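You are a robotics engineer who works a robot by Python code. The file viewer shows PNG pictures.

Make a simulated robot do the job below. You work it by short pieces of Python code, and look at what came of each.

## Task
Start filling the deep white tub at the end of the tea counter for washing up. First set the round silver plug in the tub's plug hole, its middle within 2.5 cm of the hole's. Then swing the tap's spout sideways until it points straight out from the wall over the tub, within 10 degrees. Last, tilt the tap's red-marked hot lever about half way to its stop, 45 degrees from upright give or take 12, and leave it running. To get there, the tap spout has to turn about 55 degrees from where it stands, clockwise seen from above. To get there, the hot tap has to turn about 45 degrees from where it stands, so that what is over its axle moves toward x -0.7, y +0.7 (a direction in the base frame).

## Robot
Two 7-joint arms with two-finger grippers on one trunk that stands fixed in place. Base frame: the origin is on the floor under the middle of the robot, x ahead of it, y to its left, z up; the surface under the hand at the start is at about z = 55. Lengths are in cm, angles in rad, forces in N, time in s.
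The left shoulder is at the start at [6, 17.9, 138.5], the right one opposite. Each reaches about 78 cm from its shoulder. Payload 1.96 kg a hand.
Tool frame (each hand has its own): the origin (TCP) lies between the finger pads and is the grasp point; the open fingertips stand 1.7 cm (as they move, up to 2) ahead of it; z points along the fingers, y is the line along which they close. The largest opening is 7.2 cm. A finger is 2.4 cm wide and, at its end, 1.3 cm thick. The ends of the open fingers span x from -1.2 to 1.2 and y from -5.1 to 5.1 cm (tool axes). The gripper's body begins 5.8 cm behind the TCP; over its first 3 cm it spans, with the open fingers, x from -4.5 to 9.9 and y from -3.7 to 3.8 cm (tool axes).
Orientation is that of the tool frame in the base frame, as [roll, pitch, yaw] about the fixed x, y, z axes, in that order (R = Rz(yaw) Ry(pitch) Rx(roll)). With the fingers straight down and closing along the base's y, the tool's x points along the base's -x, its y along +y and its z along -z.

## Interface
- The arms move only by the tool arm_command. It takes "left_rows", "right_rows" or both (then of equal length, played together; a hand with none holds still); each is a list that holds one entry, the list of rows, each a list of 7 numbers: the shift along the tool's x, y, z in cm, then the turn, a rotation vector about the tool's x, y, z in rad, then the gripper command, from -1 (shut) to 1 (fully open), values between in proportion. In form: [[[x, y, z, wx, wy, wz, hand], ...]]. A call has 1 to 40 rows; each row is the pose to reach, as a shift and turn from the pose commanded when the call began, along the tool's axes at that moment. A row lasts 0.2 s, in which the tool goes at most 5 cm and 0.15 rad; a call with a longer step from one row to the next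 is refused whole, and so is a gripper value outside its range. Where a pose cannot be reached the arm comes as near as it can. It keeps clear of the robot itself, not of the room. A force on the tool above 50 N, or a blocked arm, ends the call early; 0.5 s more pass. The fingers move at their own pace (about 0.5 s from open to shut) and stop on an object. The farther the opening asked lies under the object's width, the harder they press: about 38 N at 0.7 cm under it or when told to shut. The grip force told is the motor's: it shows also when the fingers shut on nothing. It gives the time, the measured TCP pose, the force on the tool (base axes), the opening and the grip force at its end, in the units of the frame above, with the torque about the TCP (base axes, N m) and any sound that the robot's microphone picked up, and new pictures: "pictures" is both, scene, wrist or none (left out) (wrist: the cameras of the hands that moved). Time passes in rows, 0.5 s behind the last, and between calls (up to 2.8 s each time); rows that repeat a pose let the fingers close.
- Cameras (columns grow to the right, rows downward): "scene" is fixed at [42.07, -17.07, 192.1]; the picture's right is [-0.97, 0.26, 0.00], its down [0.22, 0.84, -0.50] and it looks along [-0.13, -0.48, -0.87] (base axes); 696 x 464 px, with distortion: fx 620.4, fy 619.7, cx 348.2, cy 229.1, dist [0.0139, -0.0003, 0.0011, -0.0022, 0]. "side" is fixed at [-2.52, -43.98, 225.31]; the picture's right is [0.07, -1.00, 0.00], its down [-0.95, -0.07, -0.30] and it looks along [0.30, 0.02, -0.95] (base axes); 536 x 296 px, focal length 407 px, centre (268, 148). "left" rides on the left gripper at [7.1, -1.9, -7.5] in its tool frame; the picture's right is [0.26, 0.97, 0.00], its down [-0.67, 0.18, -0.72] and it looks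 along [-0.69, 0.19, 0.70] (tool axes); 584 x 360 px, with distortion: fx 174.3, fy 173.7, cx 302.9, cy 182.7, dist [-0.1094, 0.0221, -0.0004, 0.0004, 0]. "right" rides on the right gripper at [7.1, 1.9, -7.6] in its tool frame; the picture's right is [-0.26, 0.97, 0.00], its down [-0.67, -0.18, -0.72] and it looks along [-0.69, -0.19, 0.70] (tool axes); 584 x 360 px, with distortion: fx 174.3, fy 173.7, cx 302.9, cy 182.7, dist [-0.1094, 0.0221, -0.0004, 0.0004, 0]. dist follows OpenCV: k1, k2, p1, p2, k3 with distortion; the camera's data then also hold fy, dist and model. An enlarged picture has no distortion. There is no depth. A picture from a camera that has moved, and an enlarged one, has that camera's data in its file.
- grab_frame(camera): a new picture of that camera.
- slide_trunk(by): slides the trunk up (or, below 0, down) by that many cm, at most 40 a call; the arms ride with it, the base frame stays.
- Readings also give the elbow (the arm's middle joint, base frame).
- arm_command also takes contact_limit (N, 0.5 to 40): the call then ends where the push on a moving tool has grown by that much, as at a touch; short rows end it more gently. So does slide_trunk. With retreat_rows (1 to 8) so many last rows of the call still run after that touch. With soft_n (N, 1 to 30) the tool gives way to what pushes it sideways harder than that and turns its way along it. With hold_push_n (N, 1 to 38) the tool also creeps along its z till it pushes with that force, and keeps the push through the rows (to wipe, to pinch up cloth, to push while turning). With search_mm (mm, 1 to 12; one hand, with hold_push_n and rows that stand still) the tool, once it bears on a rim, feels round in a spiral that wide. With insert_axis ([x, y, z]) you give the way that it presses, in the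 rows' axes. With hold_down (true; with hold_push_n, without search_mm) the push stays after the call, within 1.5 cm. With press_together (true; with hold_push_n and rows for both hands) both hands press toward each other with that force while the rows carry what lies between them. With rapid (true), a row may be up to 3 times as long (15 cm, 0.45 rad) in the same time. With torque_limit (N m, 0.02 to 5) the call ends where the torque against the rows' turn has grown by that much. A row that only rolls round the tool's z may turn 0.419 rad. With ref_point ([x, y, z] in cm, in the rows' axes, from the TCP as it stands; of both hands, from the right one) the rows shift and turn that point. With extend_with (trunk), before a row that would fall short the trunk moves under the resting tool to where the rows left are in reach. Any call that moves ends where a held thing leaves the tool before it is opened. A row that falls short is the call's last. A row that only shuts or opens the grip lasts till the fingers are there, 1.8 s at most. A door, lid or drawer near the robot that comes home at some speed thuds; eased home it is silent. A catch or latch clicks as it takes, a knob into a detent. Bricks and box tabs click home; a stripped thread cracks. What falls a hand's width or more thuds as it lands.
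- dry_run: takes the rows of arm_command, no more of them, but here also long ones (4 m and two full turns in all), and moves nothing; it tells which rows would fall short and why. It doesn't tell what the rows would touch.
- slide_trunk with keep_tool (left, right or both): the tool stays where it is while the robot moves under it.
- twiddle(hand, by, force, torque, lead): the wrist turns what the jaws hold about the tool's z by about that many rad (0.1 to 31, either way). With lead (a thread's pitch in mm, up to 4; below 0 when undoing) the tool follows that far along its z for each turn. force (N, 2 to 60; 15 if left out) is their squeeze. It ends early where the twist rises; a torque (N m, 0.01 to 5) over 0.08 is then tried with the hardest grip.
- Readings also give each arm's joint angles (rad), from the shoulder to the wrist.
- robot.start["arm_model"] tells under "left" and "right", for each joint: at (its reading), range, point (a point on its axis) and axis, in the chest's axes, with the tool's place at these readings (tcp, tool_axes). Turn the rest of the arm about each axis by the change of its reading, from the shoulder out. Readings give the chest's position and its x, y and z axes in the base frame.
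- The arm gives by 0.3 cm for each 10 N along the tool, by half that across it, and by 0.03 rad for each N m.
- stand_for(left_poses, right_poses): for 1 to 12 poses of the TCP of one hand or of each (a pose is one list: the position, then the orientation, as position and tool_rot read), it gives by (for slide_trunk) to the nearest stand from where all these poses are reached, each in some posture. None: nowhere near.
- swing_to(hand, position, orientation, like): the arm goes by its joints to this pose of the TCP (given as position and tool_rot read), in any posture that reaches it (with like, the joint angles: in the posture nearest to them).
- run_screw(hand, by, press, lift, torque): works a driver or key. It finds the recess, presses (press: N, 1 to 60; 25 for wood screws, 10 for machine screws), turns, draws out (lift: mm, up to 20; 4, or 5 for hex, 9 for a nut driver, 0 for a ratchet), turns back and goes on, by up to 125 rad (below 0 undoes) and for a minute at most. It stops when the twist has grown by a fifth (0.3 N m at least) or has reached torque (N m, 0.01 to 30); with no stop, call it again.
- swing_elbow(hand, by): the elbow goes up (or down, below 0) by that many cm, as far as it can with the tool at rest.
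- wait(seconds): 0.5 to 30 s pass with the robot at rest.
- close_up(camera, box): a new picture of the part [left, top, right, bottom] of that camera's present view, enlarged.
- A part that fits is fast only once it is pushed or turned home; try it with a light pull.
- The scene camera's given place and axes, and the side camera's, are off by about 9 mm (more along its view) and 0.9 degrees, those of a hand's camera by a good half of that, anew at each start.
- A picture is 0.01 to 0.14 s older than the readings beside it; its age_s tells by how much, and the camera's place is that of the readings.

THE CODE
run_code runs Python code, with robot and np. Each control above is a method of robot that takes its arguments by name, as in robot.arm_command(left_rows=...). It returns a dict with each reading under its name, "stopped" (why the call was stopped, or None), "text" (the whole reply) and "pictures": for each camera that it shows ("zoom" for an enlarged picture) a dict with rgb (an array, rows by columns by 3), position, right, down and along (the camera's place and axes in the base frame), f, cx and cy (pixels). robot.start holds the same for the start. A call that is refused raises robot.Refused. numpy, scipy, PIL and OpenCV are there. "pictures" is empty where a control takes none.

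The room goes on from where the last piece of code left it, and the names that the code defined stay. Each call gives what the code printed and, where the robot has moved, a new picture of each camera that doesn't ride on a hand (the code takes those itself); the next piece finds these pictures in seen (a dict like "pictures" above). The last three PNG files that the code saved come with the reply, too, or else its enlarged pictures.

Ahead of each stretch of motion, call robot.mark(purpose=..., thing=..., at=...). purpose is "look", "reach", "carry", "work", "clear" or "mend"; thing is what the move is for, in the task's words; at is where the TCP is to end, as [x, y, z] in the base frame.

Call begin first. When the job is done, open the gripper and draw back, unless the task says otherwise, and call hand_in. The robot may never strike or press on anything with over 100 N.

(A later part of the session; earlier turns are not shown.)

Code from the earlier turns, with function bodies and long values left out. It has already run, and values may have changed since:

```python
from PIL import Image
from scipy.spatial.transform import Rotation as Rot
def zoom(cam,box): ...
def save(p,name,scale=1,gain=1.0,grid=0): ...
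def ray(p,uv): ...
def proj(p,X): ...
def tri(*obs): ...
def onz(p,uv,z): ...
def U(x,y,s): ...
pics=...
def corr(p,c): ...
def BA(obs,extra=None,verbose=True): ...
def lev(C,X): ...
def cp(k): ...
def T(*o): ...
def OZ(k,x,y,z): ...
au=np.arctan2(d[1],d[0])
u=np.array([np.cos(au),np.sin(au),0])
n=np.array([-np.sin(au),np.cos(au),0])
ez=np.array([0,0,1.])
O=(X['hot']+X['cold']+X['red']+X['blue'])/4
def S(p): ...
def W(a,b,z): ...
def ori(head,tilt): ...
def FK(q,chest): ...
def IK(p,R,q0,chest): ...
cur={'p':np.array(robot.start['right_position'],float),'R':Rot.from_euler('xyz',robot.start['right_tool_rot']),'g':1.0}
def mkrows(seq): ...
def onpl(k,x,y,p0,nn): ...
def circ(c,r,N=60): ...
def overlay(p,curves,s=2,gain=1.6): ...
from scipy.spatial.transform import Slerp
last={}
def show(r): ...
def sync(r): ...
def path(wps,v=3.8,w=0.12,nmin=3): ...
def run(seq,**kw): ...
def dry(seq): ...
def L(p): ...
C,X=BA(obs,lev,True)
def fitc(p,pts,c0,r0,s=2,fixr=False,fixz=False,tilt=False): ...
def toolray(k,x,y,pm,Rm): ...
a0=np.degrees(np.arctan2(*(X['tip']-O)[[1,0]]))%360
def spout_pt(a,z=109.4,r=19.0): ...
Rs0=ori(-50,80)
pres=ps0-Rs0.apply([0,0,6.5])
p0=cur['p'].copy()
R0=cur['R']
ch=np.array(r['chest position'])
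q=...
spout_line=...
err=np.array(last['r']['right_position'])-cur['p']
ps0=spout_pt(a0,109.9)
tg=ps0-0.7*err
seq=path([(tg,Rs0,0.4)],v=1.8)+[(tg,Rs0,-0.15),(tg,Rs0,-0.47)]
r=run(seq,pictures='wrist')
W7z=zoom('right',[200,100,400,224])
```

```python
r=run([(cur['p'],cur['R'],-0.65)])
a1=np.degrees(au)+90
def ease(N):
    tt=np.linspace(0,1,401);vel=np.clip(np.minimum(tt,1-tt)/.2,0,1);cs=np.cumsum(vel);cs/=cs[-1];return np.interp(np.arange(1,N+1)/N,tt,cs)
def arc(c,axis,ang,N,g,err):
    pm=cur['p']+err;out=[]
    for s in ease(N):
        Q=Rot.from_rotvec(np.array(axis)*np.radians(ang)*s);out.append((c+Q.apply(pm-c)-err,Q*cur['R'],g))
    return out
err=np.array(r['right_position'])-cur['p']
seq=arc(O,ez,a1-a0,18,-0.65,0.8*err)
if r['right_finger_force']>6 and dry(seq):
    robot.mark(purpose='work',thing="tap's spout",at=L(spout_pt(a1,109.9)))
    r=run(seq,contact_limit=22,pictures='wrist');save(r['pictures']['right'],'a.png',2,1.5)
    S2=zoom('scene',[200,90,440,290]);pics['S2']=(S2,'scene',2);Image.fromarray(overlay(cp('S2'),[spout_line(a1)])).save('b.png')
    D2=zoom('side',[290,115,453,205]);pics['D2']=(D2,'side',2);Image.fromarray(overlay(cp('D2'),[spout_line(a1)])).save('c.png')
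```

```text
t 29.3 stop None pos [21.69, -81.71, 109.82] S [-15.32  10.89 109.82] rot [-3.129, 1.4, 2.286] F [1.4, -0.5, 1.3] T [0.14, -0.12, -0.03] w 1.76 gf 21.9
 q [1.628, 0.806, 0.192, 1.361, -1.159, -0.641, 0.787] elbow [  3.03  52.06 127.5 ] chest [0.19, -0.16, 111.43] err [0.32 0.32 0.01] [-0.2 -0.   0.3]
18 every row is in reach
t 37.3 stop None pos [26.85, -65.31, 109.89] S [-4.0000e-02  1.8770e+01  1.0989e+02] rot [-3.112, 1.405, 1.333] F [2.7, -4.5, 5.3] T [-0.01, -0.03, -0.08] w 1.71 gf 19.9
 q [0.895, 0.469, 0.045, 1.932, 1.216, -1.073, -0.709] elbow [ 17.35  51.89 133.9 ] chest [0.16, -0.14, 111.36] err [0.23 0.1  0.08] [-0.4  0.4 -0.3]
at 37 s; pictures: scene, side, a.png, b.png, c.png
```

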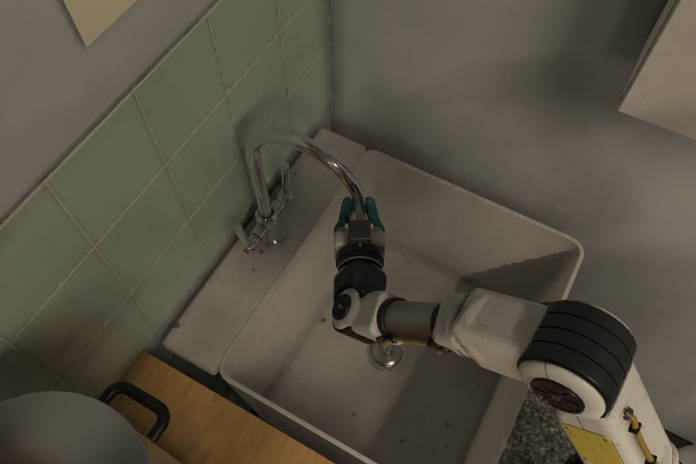

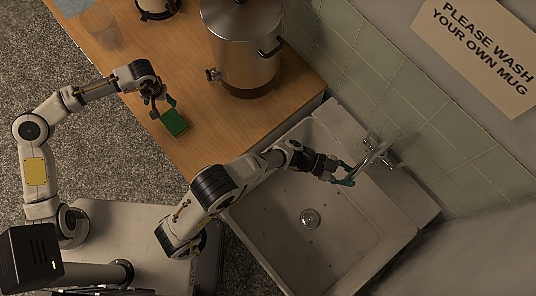

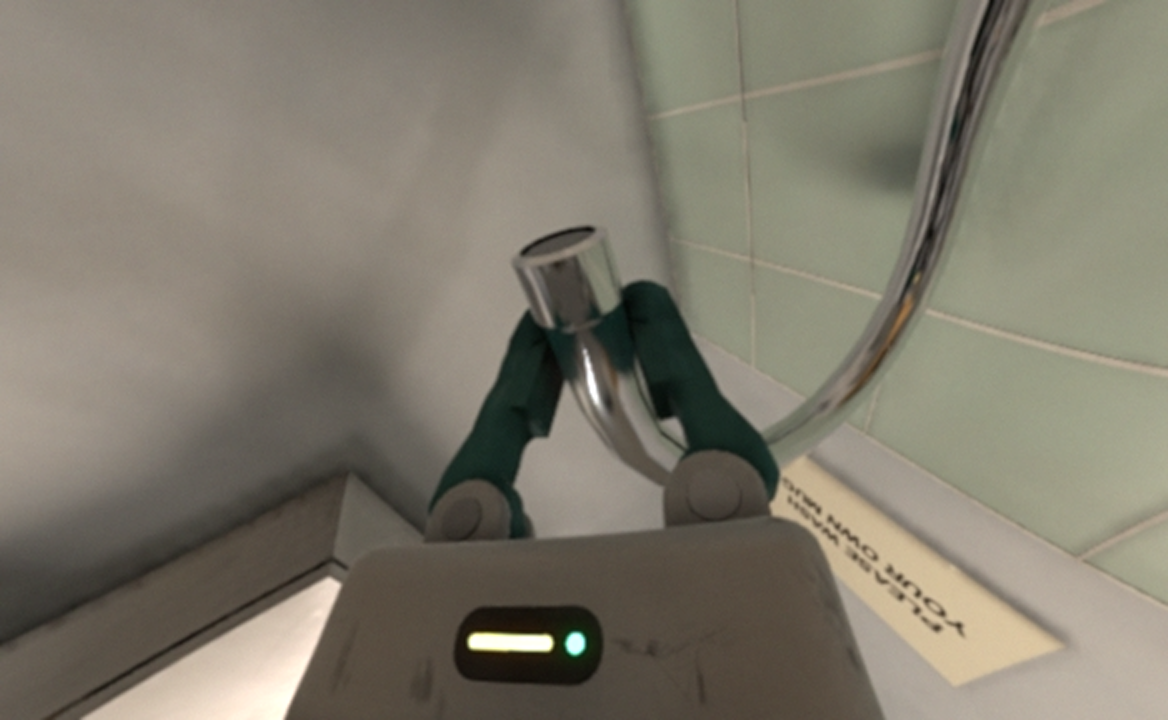

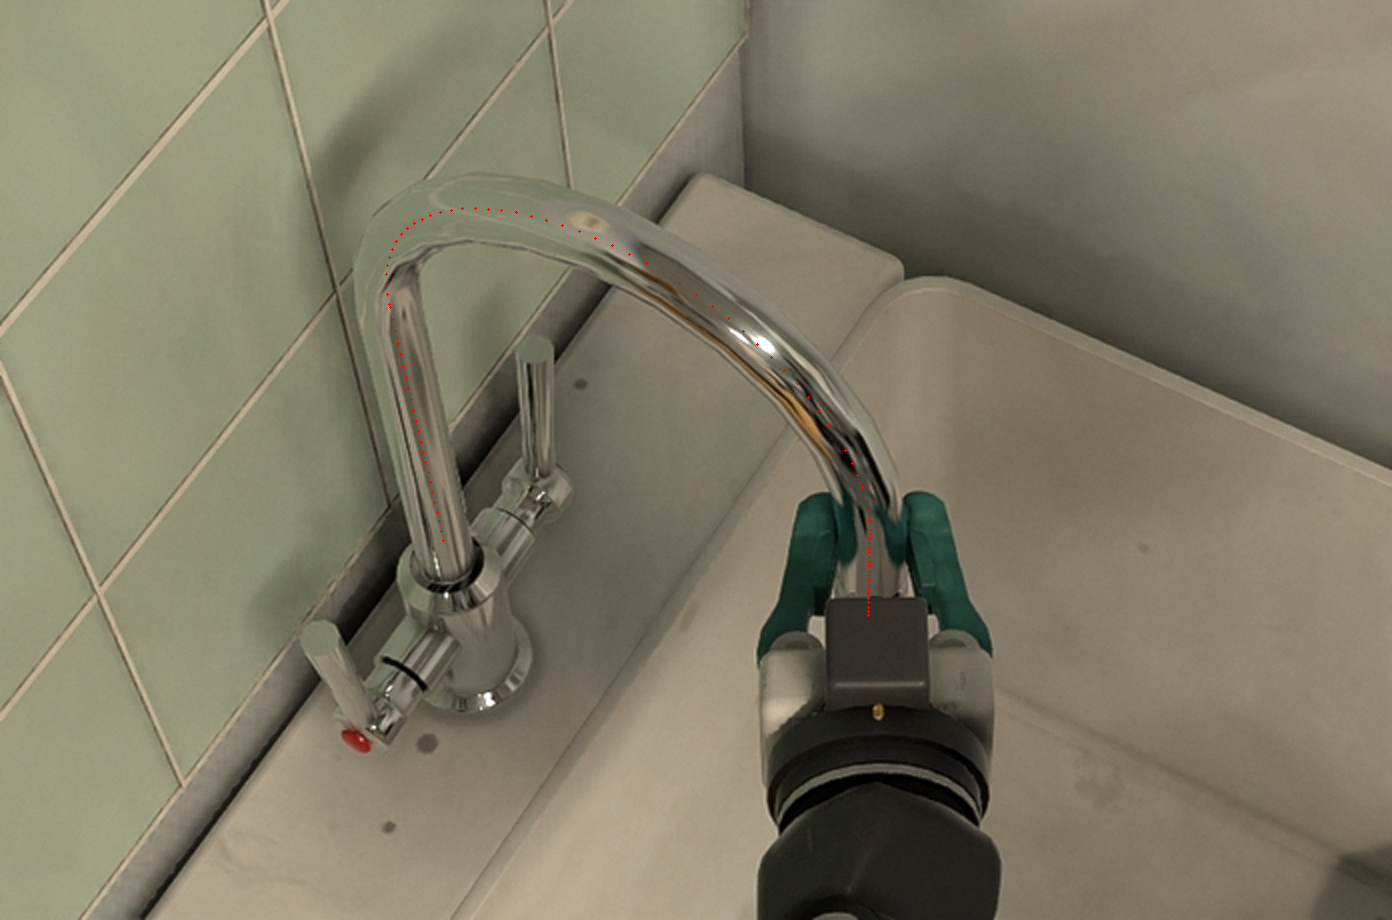

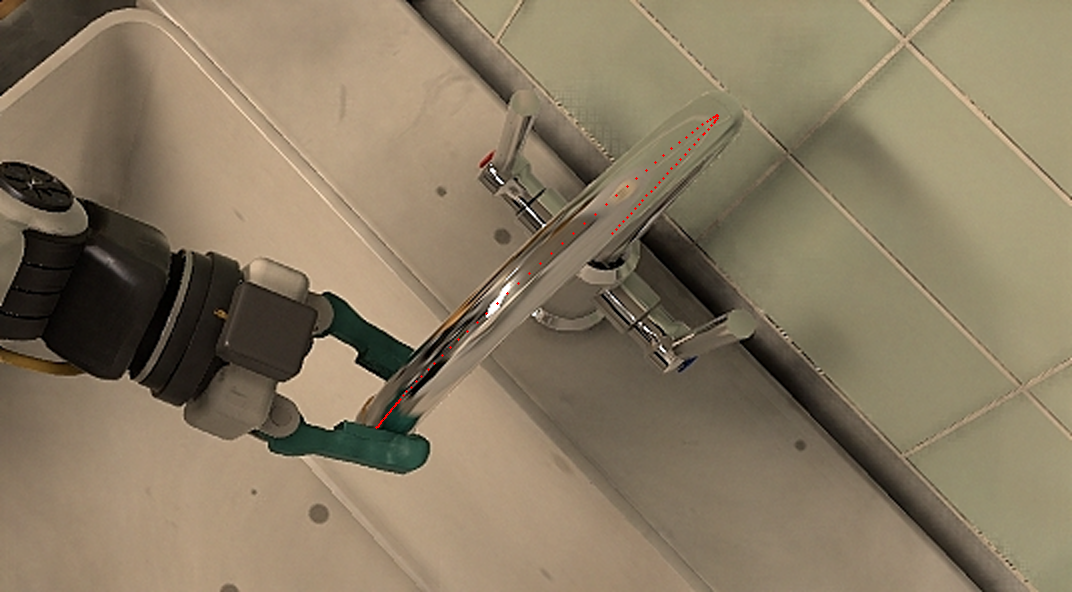

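```python
axle=W(0,0,91.15);ldir=W(7.47,-0.03,99.65)-W(6.45,0,91.15);ldir/=np.linalg.norm(ldir)
pl=W(7.27,-0.03,98.0)
def lev_ori(psi,a):
    psi,a=np.radians([psi,a]);z=-(np.sin(psi)*u+np.cos(psi)*(np.sin(a)*n+np.cos(a)*ez))
    y=np.cross(ldir,z);y/=np.linalg.norm(y);x=np.cross(y,z)
    if x[2]>0: x,y=-x,-y
    return Rot.from_matrix(np.stack([x,y,z],1))
SL=spout_line(a1)
def clear(p,R,g,q,ch):
    pts=FK(q,ch)[2];w=1.8*(g+1)
    sph=[(p+R.apply([x,s*(w+.8),z]),.9) for s in(-1,1) for z in(1.1,0,-1.5,-3) for x in(-.5,.5)]
    body=[(p+R.apply([0,0,-z]),4.8) for z in(9,12,15)]+[(pts[5],5.5)]+[(pts[5]*(1-t)+pts[3]*t,5) for t in(.2,.4,.6)]+[(p+R.apply([8,2.1,-8.5]),2.2)]
    f=lambda L_:round(float(min(np.linalg.norm(SL-c,axis=1).min()-r_-1.2 for c,r_ in L_)),1)
    return f(sph),f(body),S(p+R.apply([8,2.1,-8.5])).round(1)
ch=np.array(last['r']['chest position']);q00=np.array(last['r']['right_joint angles'])
Rl=lev_ori(27,48);prel=pl-Rl.apply([0,0,5.5])
back=cur['p']-cur['R'].apply([0,0,6])
seqA=path([(back,cur['R'],0.3),(W(10.5,16,108),Slerp([0,1],Rot.concatenate([cur['R'],Rl]))(.45),0.3),(prel,Rl,0.2)],v=2.8)
seqB=[(pl,Rl,0.1)]+[(axle+Rot.from_rotvec(-u*np.radians(t)).apply(pl-axle),Rot.from_rotvec(-u*np.radians(t))*Rl,-.8) for t in range(5,50,5)]
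q=q00
for p,R,g in seqA+seqB:
    q,e=IK(p,R,q,ch);print(S(p).round(1),q.round(2),round(e,2),clear(p,R,g,q,ch))
dry(seqA+seqB)
```

```text
[1.000e-01 1.920e+01 1.099e+02] [ 0.9   0.47  0.05  1.94  1.22 -1.07 -0.71] 0.0 (-0.7, 3.0, array([  9.6,  22.2, 103.5]))
[  1.1  20.  110.2] [ 0.88  0.43  0.06  1.98  1.24 -1.09 -0.71] 0.0 (-0.5, 4.3, array([ 10.6,  23. , 103.8]))
[  2.8  21.2 110.7] [ 0.85  0.39  0.08  2.03  1.27 -1.12 -0.71] 0.0 (0.9, 6.4, array([ 12.3,  24.2, 104.3]))
[  5.   21.8 110.8] [ 0.82  0.37  0.11  2.06  1.31 -1.16 -0.72] 0.0 (3.4, 8.6, array([ 14.5,  24.9, 104.5]))
[  7.2  20.9 110.4] [ 0.81  0.35  0.14  2.05  1.34 -1.1  -0.79] 0.0 (3.7, 10.0, array([ 16.7,  25. , 104.6]))
[  9.   18.8 109.4] [ 0.81  0.39  0.16  1.99  1.37 -1.03 -0.87] 0.0 (4.2, 10.6, array([ 18.4,  23.9, 104.2]))
[ 10.4  16.2 108.1] [ 0.81  0.46  0.17  1.89  1.39 -0.95 -0.96] 0.0 (5.4, 11.0, array([ 19.6,  22.2, 103.6]))
[ 11.2  13.6 106.8] [ 0.82  0.53  0.18  1.79  1.42 -0.88 -1.04] 0.0 (7.0, 11.1, array([ 20.1,  20.3, 102.8]))
[ 11.4  11.1 105.5] [ 0.84  0.61  0.19  1.69  1.44 -0.81 -1.14] 0.0 (8.6, 11.0, array([ 20. ,  18.5, 102.1]))
[ 11.2   8.7 104.2] [ 0.88  0.68  0.21  1.58  1.48 -0.73 -1.25] 0.0 (10.1, 10.8, array([ 19.5,  16.7, 101.3]))
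[ 10.6   6.5 102.9] [ 0.91  0.76  0.23  1.46  1.54 -0.67 -1.39] 0.0 (8.3, 10.7, array([ 18.6,  15. , 100.6]))
[ 10.2   4.9 102. ] [ 0.95  0.83  0.26  1.36  1.6  -0.63 -1.51] 0.0 (6.8, 10.6, array([ 17.9,  13.7, 100.2]))
[  9.9   3.9 101.5] [ 0.97  0.87  0.28  1.3   1.65 -0.61 -1.6 ] 0.0 (5.9, 10.7, array([17.4, 12.9, 99.8]))
[  9.8   3.6 101.3] [ 0.97  0.88  0.29  1.28  1.66 -0.61 -1.63] 0.0 (5.7, 10.8, array([17.2, 12.7, 99.8]))
[ 7.3 -0.  98. ] [ 0.99  1.11  0.31  0.98  1.71 -0.59 -1.79] 0.0 (2.2, 6.8, array([14.8,  9. , 96.5]))
[ 7.3  0.6 98. ] [ 0.97  1.05  0.23  1.11  1.51 -0.52 -1.48] 0.0 (3.6, 7.3, array([14.8,  9.5, 95.7]))
[ 7.3  1.2 97.9] [ 0.97  1.02  0.21  1.21  1.24 -0.52 -1.16] 0.0 (3.6, 7.9, array([14.8,  9.8, 94.8]))
[ 7.3  1.7 97.8] [ 0.99  1.01  0.23  1.29  0.99 -0.57 -0.88] 0.0 (3.7, 8.4, array([14.8, 10.1, 94. ]))
[ 7.3  2.3 97.6] [ 1.01  1.01  0.25  1.35  0.79 -0.66 -0.68] 0.0 (3.9, 9.0, array([14.8, 10.3, 93.1]))
[ 7.3  2.9 97.4] [ 1.03  1.02  0.27  1.4   0.64 -0.75 -0.51] 0.0 (4.1, 9.1, array([14.8, 10.4, 92.2]))
[ 7.3  3.4 97.1] [ 1.05  1.05  0.28  1.43  0.52 -0.86 -0.39] 0.0 (4.3, 9.3, array([14.8, 10.5, 91.2]))
[ 7.3  3.9 96.8] [ 1.05  1.08  0.28  1.45  0.44 -0.96 -0.28] 0.0 (4.5, 9.6, array([14.8, 10.5, 90.3]))
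[ 7.3  4.4 96.4] [ 1.05  1.11  0.27  1.45  0.37 -1.06 -0.19] 0.0 (4.8, 10.1, array([14.8, 10.4, 89.4]))
[ 7.3  4.8 96. ] [ 1.05  1.16  0.27  1.44  0.32 -1.16 -0.12] 0.0 (5.1, 10.6, array([14.8, 10.2, 88.5]))
24 every row is in reach
at 37 s; pictures: scene, side
```

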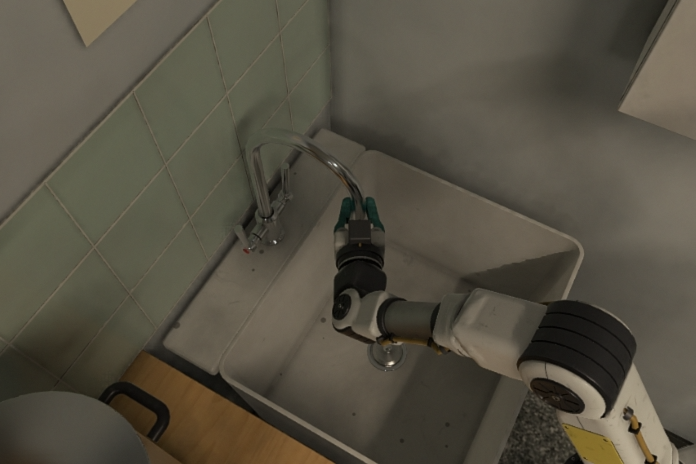

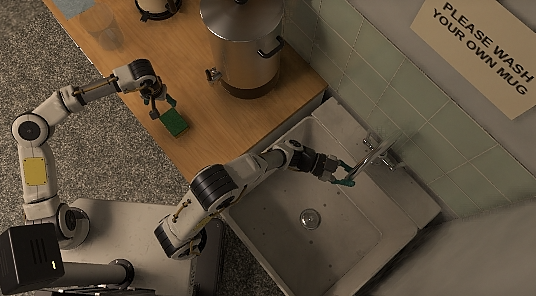

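```python
pl=W(7.3,-0.03,98.3)
Rl=lev_ori(27,38);prel=pl-Rl.apply([0,0,5.5])
g0=cur['g'];cur['g']=0.3
seqA=path([(back,cur['R'],0.3),(W(10,15.5,108.3),Slerp([0,1],Rot.concatenate([cur['R'],Rl]))(.42),0.3),(prel,Rl,0.3)],v=2.8)
seqB=[(pl,Rl,0.1)]+[(axle+Rot.from_rotvec(-u*np.radians(t)).apply(pl-axle),Rot.from_rotvec(-u*np.radians(t))*Rl,-.8) for t in range(5,50,10)]
q=q00
for p,R,g in seqA[::2]+seqB:
    q,e=IK(p,R,q,ch);print(S(p).round(1),q.round(2),round(e,2),clear(p,R,g,q,ch))
if dry(seqA+seqB):
    robot.mark(purpose='clear',thing="tap's spout",at=L(cur['p']))
    r=run([(cur['p'],cur['R'],0.3)])
    robot.mark(purpose='reach',thing='red-marked hot lever',at=L(pl))
    if not r['stopped']:
        r=run(seqA)
        W8z=zoom('right',[170,50,420,205]);pics['W8z']=(W8z,'right',2)
        def lever_line(t): return axle+Rot.from_rotvec(-u*np.radians(t)).apply(np.array([W(6.45,0,91.15)+ldir*s for s in np.linspace(0,8.56,25)])-axle)
        Image.fromarray(overlay(cp('W8z'),[lever_line(0),circ(W(7.47,-0.03,99.65),.68,20),[W(a,0,91.15) for a in np.linspace(0,7.35,20)]])).save('a.png')
```

```text
[1.000e-01 1.920e+01 1.099e+02] [ 0.9   0.47  0.05  1.94  1.22 -1.07 -0.71] 0.0 (0.9, 3.0, array([  9.6,  22.2, 103.5]))
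[  2.8  21.2 110.6] [ 0.86  0.39  0.08  2.03  1.27 -1.12 -0.71] 0.0 (1.4, 6.4, array([ 12.3,  24.2, 104.2]))
[  7.   20.8 110.4] [ 0.81  0.36  0.14  2.03  1.37 -1.1  -0.82] 0.0 (3.6, 9.7, array([ 16.6,  24.8, 104.8]))
[  9.9  15.8 108.4] [ 0.83  0.47  0.19  1.83  1.49 -0.95 -1.05] 0.0 (5.1, 10.5, array([ 19.5,  21.4, 104.4]))
[ 10.9  10.5 106. ] [ 0.89  0.63  0.25  1.58  1.63 -0.84 -1.32] 0.0 (8.5, 10.8, array([ 20.2,  17.5, 103.5]))
[ 10.4   5.9 103.7] [ 0.98  0.82  0.35  1.3   1.79 -0.79 -1.66] 0.0 (7.9, 11.1, array([ 19.2,  13.8, 102.8]))
[  9.9   3.3 102.3] [ 1.02  0.95  0.43  1.09  1.9  -0.8  -1.91] 0.0 (5.7, 10.3, array([ 18.2,  11.8, 102.3]))
[ 7.3 -0.  98.3] [ 1.01  1.21  0.45  0.75  1.93 -0.8  -2.08] 0.0 (2.3, 6.4, array([15.6,  8.5, 98.4]))
[ 7.3  0.6 98.3] [ 1.02  1.11  0.37  0.94  1.82 -0.67 -1.84] 0.0 (3.6, 6.9, array([15.6,  9.1, 97.6]))
[ 7.3  1.8 98.1] [ 1.01  1.01  0.28  1.2   1.41 -0.54 -1.27] 0.0 (3.8, 8.0, array([15.6, 10.1, 96. ]))
[ 7.3  3.  97.6] [ 1.07  0.99  0.34  1.37  0.91 -0.64 -0.75] 0.0 (4.2, 8.7, array([15.6, 10.8, 94.2]))
[ 7.3  4.1 97. ] [ 1.12  1.02  0.37  1.47  0.58 -0.82 -0.41] 0.0 (4.7, 8.8, array([15.6, 11.1, 92.2]))
[ 7.3  5.  96.2] [ 1.13  1.08  0.37  1.51  0.39 -1.02 -0.19] 0.0 (5.2, 9.6, array([15.6, 11.1, 90.3]))
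20 every row is in reach
t 39.0 stop None pos [26.85, -65.29, 109.73] S [-2.0000e-02  1.8790e+01  1.0973e+02] rot [-3.103, 1.406, 1.341] F [0.5, -0.1, -0.4] T [-0.03, 0.0, 0.0] w 4.65 gf 0.1
 q [0.894, 0.471, 0.047, 1.93, 1.222, -1.075, -0.712] elbow [ 17.35  51.89 133.9 ] chest [0.15, -0.15, 111.35] err [ 0.23  0.12 -0.08] [-0.4  0.5 -0.3]
t 42.2 stop None pos [45.22, -69.22, 102.21] S [ 10.12   2.98 102.21] rot [-2.987, 0.786, 1.88] F [0.8, 0.5, -0.1] T [-0.01, 0.01, 0.01] w 4.65 gf 0.0
 q [0.988, 0.939, 0.368, 1.086, 1.955, -0.778, -1.93] elbow [ 15.64  43.15 124.77] chest [0.19, -0.18, 111.36] err [0.24 0.22 0.05] [-0.3  0.4  0.1]
at 42 s; pictures: scene, side, a.png
```

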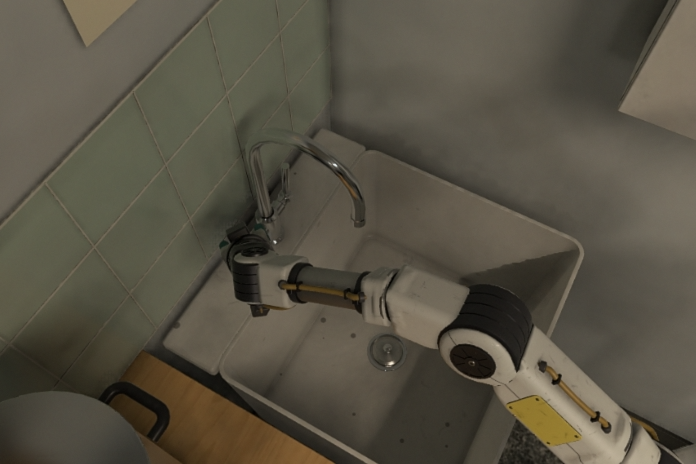

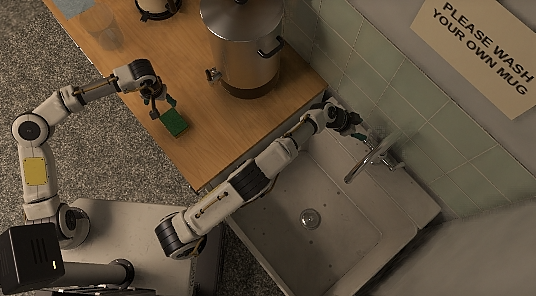

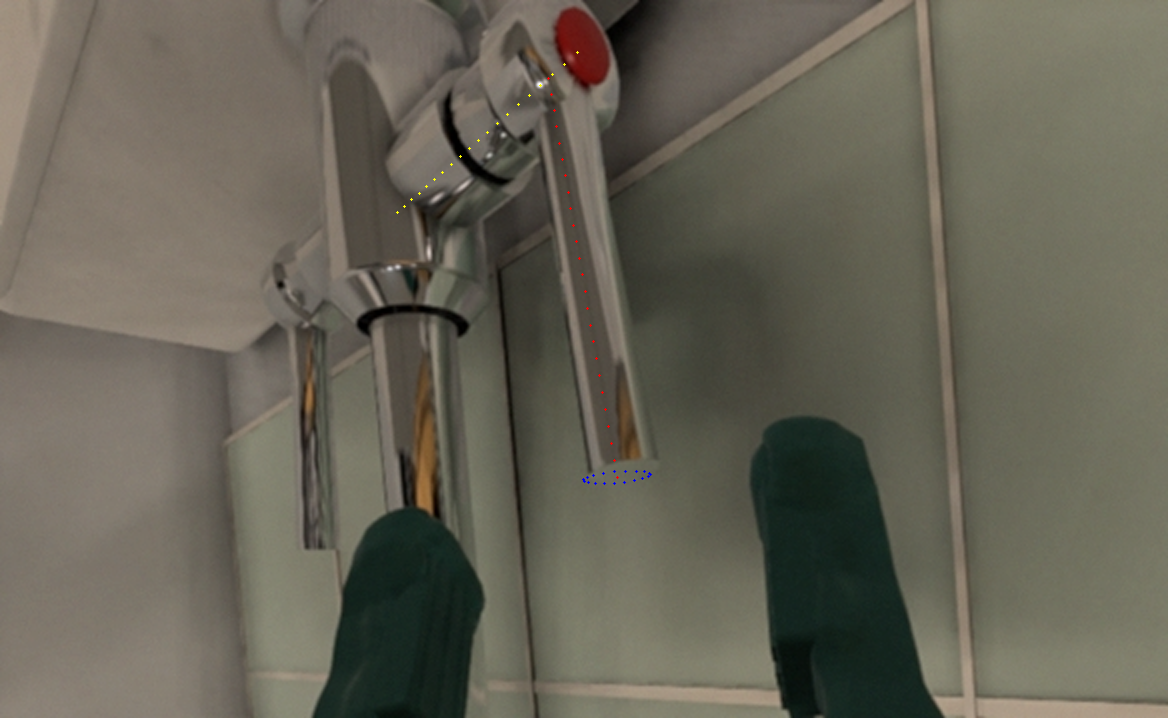

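```python
err=np.array(last['r']['right_position'])-cur['p']
pl2=W(7.3,-0.08,97.8)-Rl.apply([0,0,0.55]);tg=pl2-0.85*err
robot.mark(purpose='reach',thing='red-marked hot lever',at=L(pl2))
seq=path([(tg,Rl,0.0)],v=1.6)+[(tg,Rl,-0.45),(tg,Rl,-0.8)]
r=run(seq)
W9z=zoom('right',[170,50,420,205]);pics['W9z']=(W9z,'right',2)
Image.fromarray(overlay(cp('W9z'),[lever_line(0)])).save('a.png')
```

```text
t 45.9 stop None pos [45.58, -72.76, 98.0] S [ 7.86  0.23 98.  ] rot [-2.994, 0.785, 1.872] F [2.5, -0.1, -0.5] T [-0.02, -0.04, 0.01] w 1.29 gf 22.4
 q [0.991, 1.154, 0.38, 0.826, 1.96, -0.764, -2.032] elbow [ 14.87  41.16 119.57] chest [0.33, -0.26, 111.25] err [ 0.42  0.42 -0.15] [-0.2  0.1 -0.1]
at 46 s; pictures: scene, side, a.png
```

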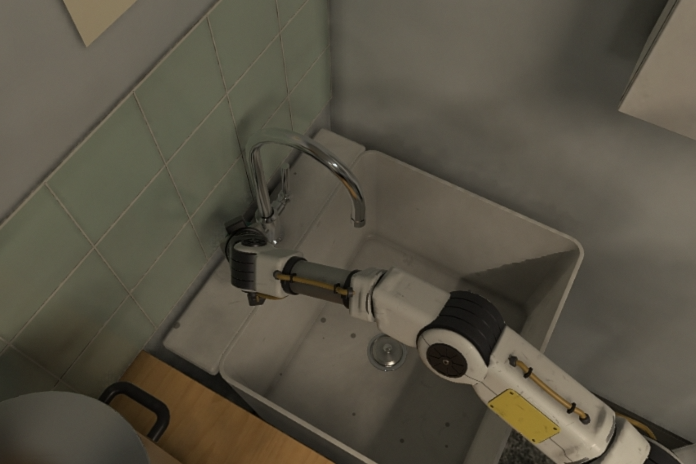

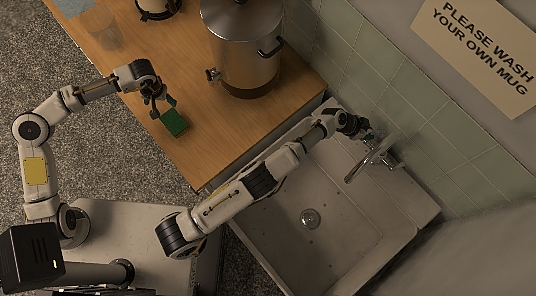

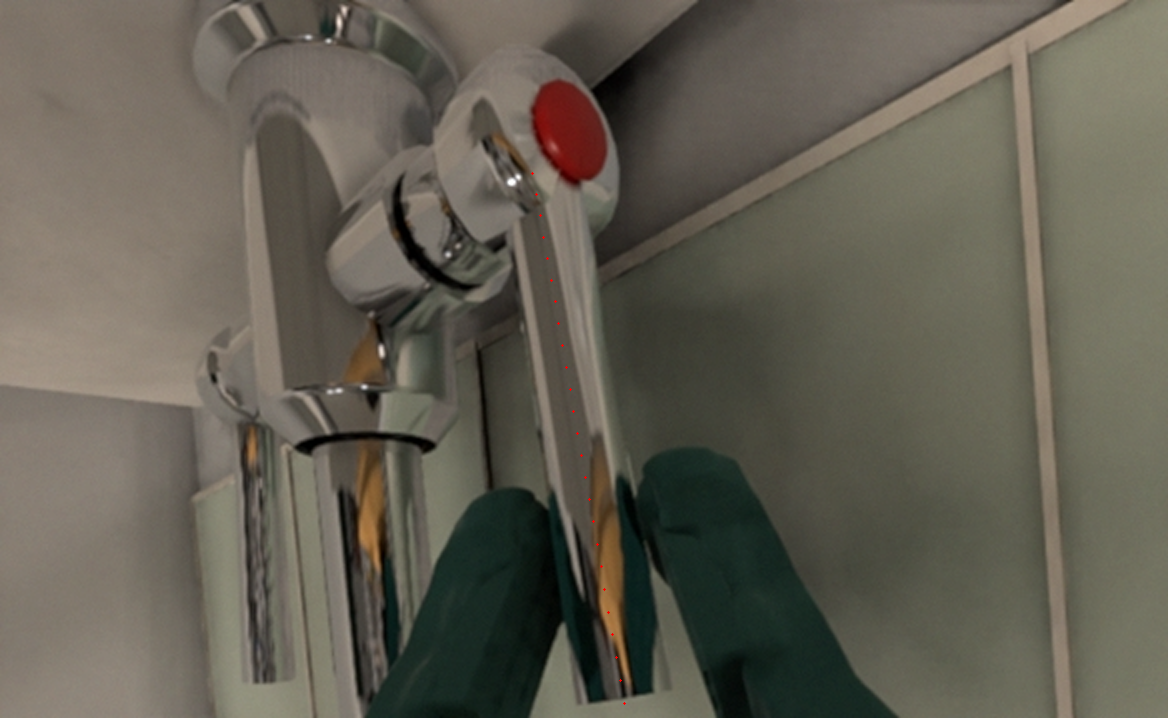

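```python
err=np.array(last['r']['right_position'])-cur['p']
axle=W(0,-0.03,91.0)
seq=arc(axle,-u,45.5,13,-0.8,0.8*err)
if dry(seq):
    robot.mark(purpose='work',thing='red-marked hot lever',at=L(seq[-1][0]+err))
    r=run(seq,contact_limit=20,pictures='wrist');print([l for l in r['text'].split('\n') if 'sound' in l or 'hear' in l])
    Wa=zoom('right',[170,50,420,205]);pics['Wa']=(Wa,'right',2)
    Image.fromarray(overlay(cp('Wa'),[lever_line(45),lever_line(33),lever_line(57)])).save('a.png')
    S3=zoom('scene',[200,150,410,290]);pics['S3']=(S3,'scene',2);Image.fromarray(overlay(cp('S3'),[lever_line(45)])).save('b.png')
    save(r['pictures']['right'],'c.png',2,1.5)
```

```text
13 every row is in reach
t 49.1 stop None pos [42.16, -69.46, 95.89] S [ 7.8   4.98 95.89] rot [1.87, 1.228, 0.6] F [7.9, -4.0, 0.5] T [0.08, -0.06, 0.11] w 1.29 gf 22.7
 q [0.908, 1.035, 0.08, 1.525, 0.478, -0.97, 0.01] elbow [ 16.08  42.25 122.26] chest [0.37, -0.22, 111.31] err [0.5  0.24 0.03] [-0.2  0.2  0.1]
[]
at 50 s; pictures: scene, side, a.png, b.png, c.png
```

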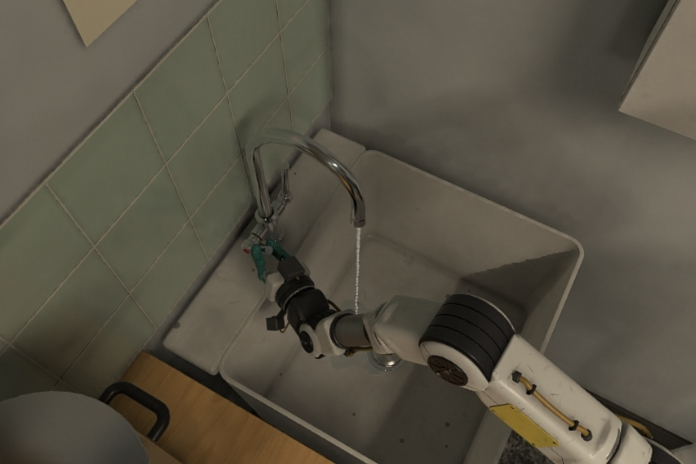

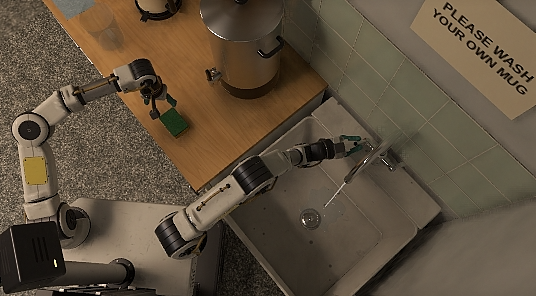

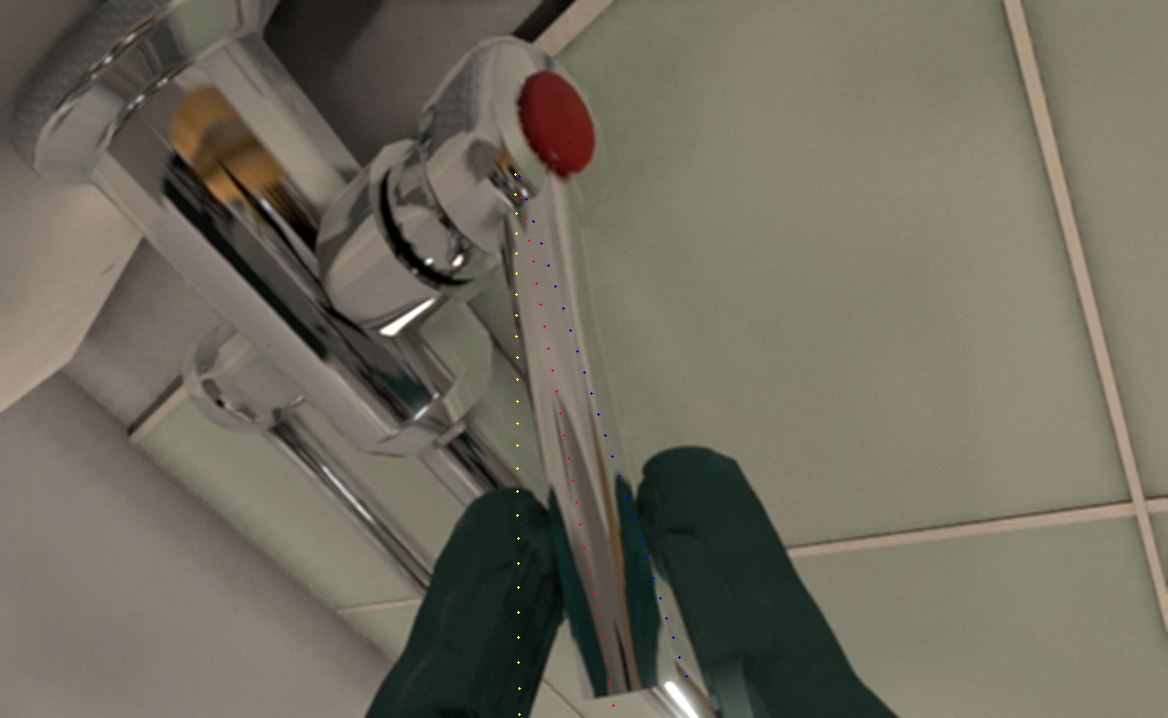

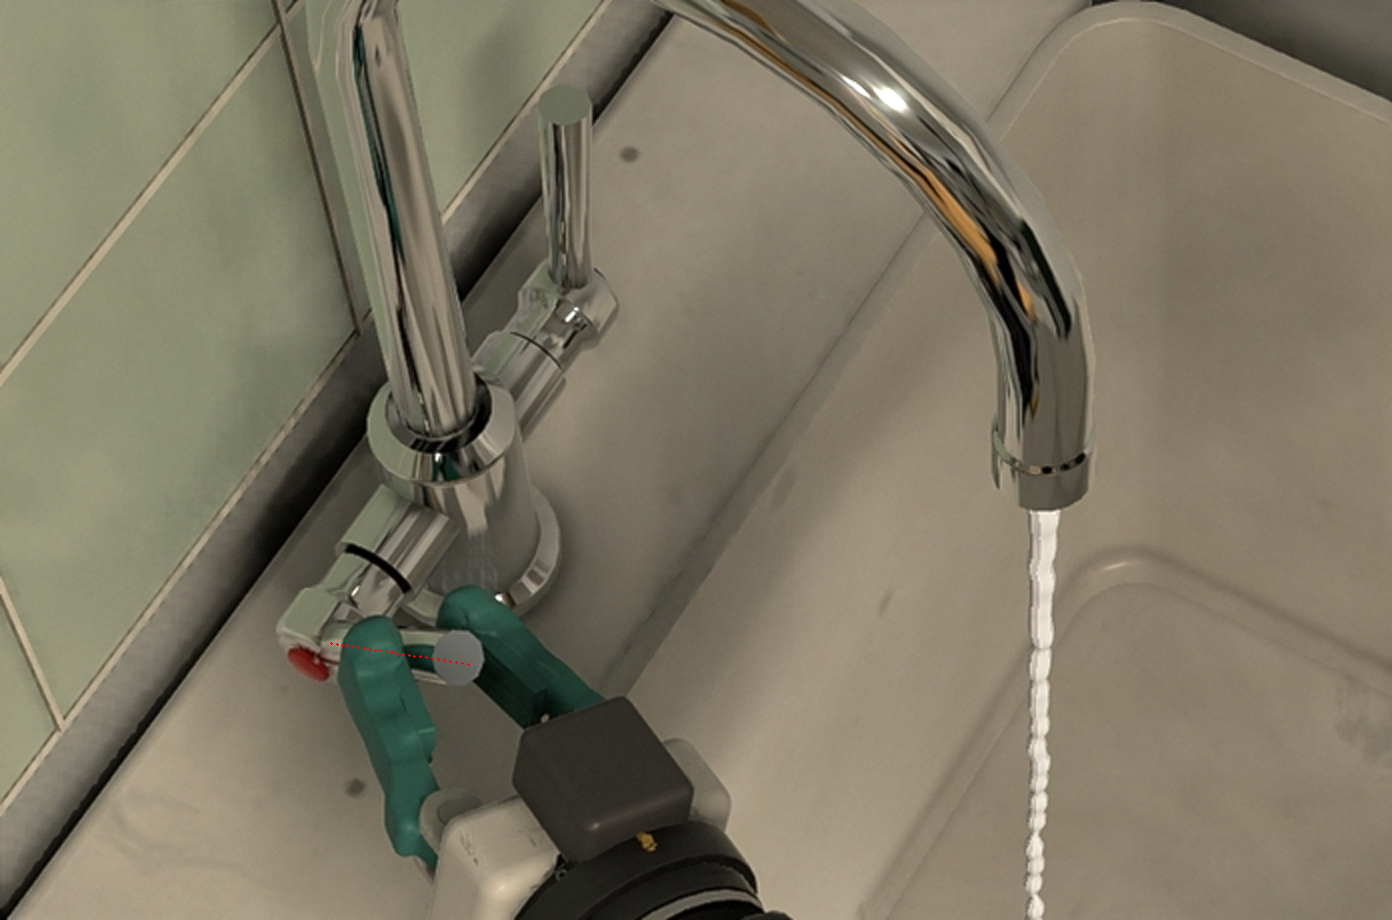

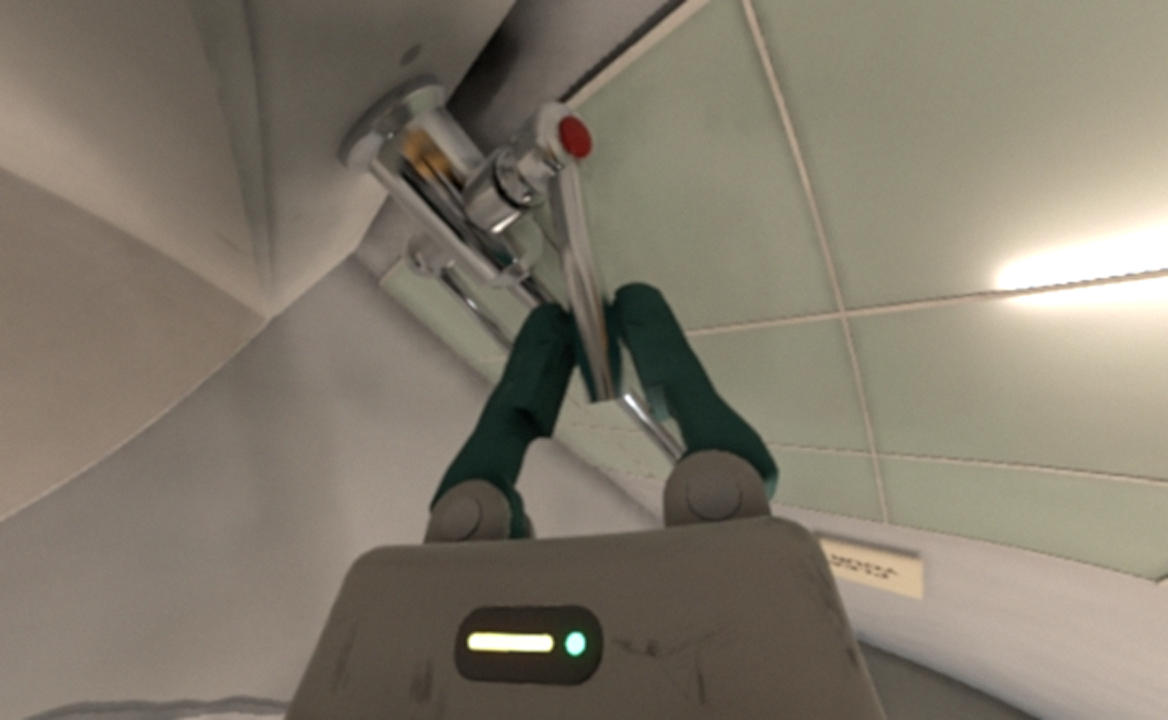

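```python
R0=cur['R'];p0=cur['p'].copy();cur['g']=0.3
pend=W(15.5,20,106)
seq=path([(p0-R0.apply([0,0,5.5])+0.5*ez,R0,0.3),(pend,R0,1.0)],v=3.0)
if dry(seq):
    robot.mark(purpose='clear',thing='red-marked hot lever',at=L(pend))
    r=run([(p0,R0,0.3)])
    if not r['stopped']: r=run(seq)
    S4=zoom('scene',[200,150,410,290]);pics['S4']=(S4,'scene',2);Image.fromarray(overlay(cp('S4'),[lever_line(45),lever_line(33),lever_line(57),spout_line(a1)])).save('a.png')
    D4=zoom('side',[290,115,453,205]);pics['D4']=(D4,'side',2);Image.fromarray(overlay(cp('D4'),[lever_line(45),lever_line(33),lever_line(57),spout_line(a1)])).save('b.png')
    save(zoom('side',[255,190,365,251]),'c.png',2,2.0)
```

```text
10 every row is in reach
t 51.3 stop None pos [42.26, -69.5, 95.93] S [ 7.84  4.88 95.93] rot [1.875, 1.229, 0.605] F [0.1, -0.9, 0.1] T [0.04, -0.01, 0.02] w 4.62 gf 0.1
 q [0.904, 1.04, 0.08, 1.515, 0.483, -0.963, 0.003] elbow [ 16.07  42.11 121.94] chest [0.22, -0.14, 111.33] err [0.6  0.2  0.07] [-0.1  0.3  0.1]
t 54.2 stop None pos [36.98, -53.26, 105.95] S [ 15.65  20.07 105.95] rot [1.872, 1.234, 0.606] F [-0.1, 0.6, 0.1] T [-0.01, 0.01, -0.01] w 7.13 gf 0.0
 q [0.78, 0.415, 0.175, 2.288, 0.703, -1.166, -0.014] elbow [ 19.64  53.02 134.64] chest [0.17, -0.06, 111.34] err [ 0.06  0.15 -0.05] [-0.3  0.5  0.4]
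at 54 s; pictures: scene, side, a.png, b.png, c.png
```

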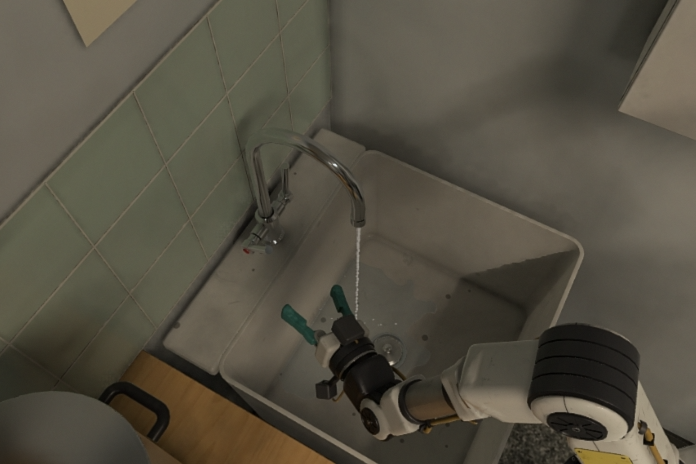

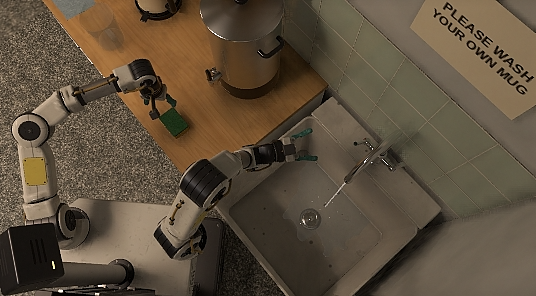

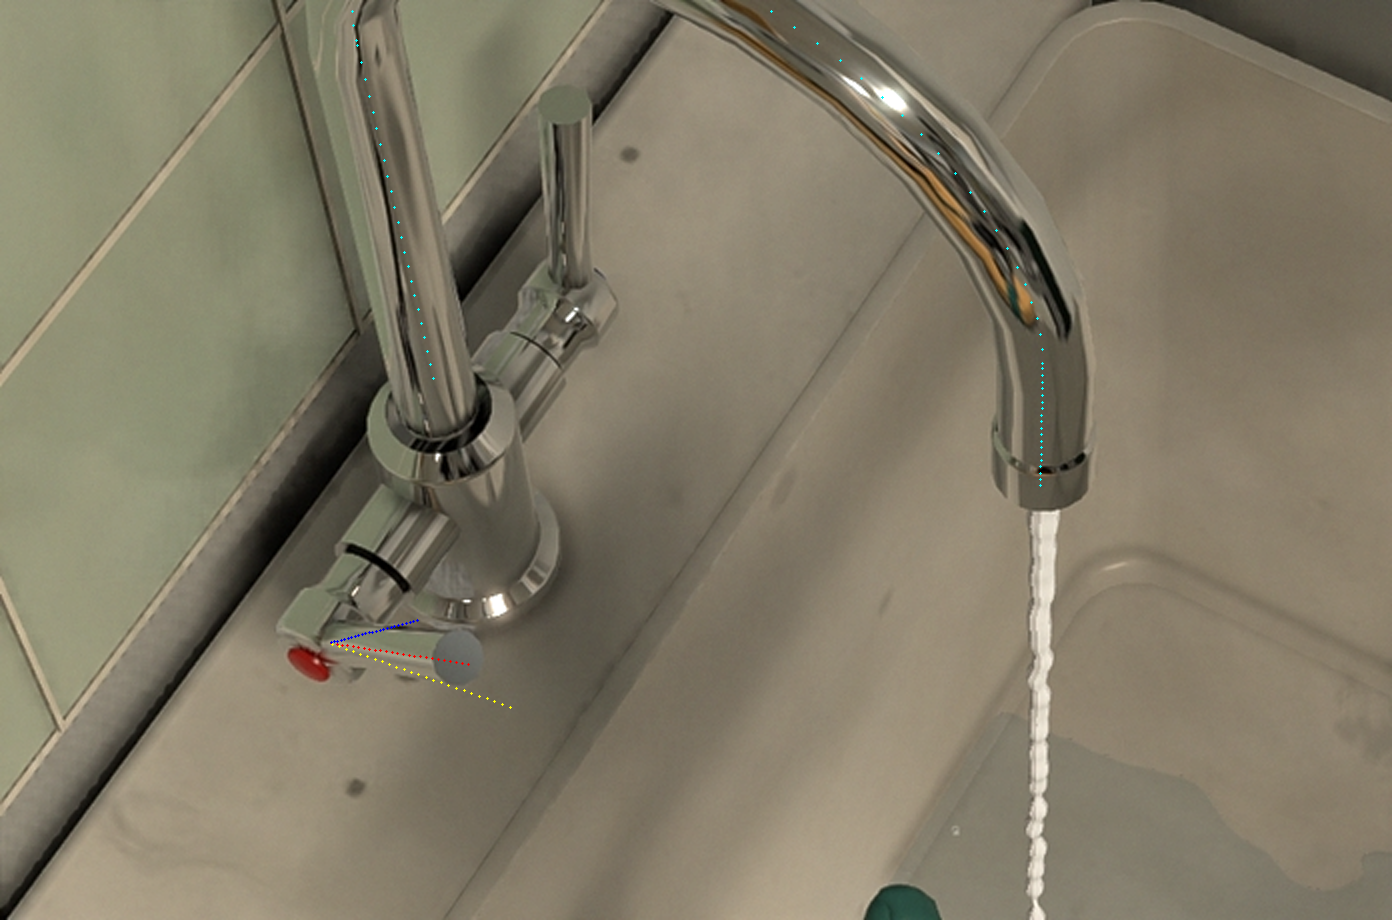

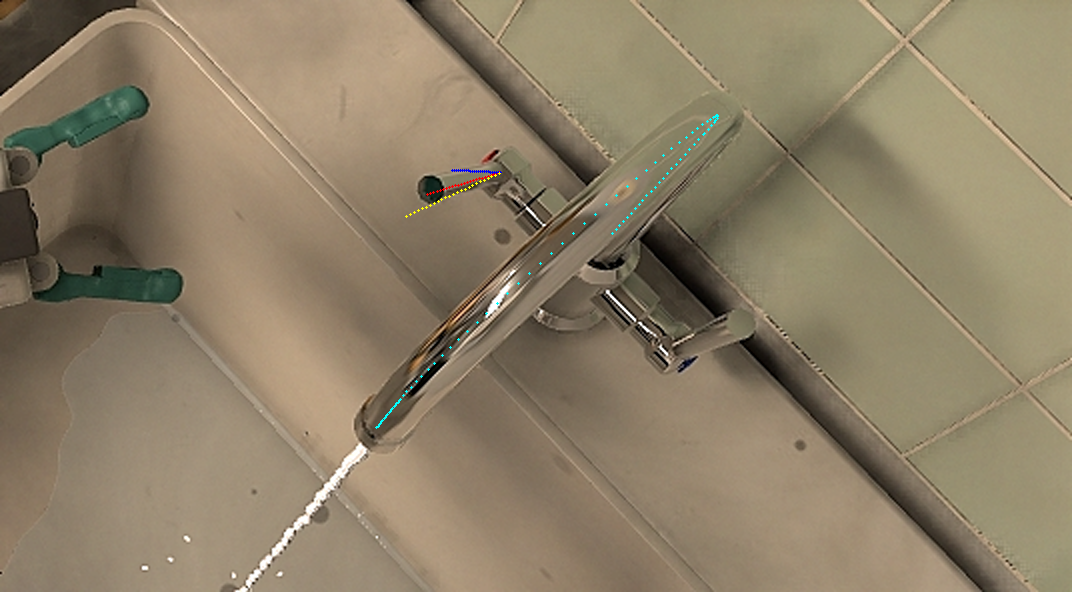

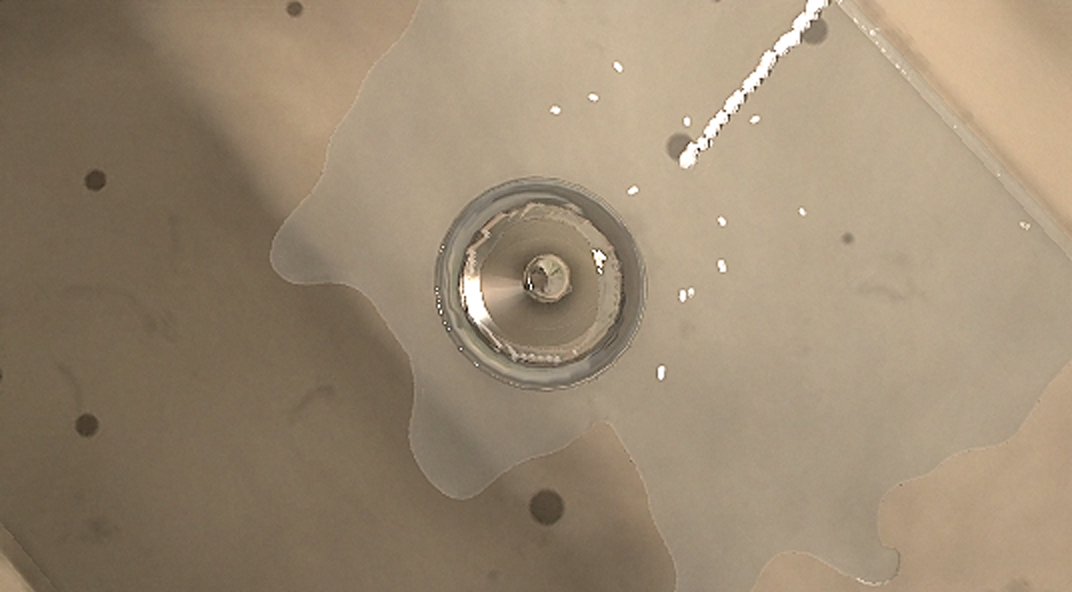

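Request:
hand_in()

```text
Handed in.
```

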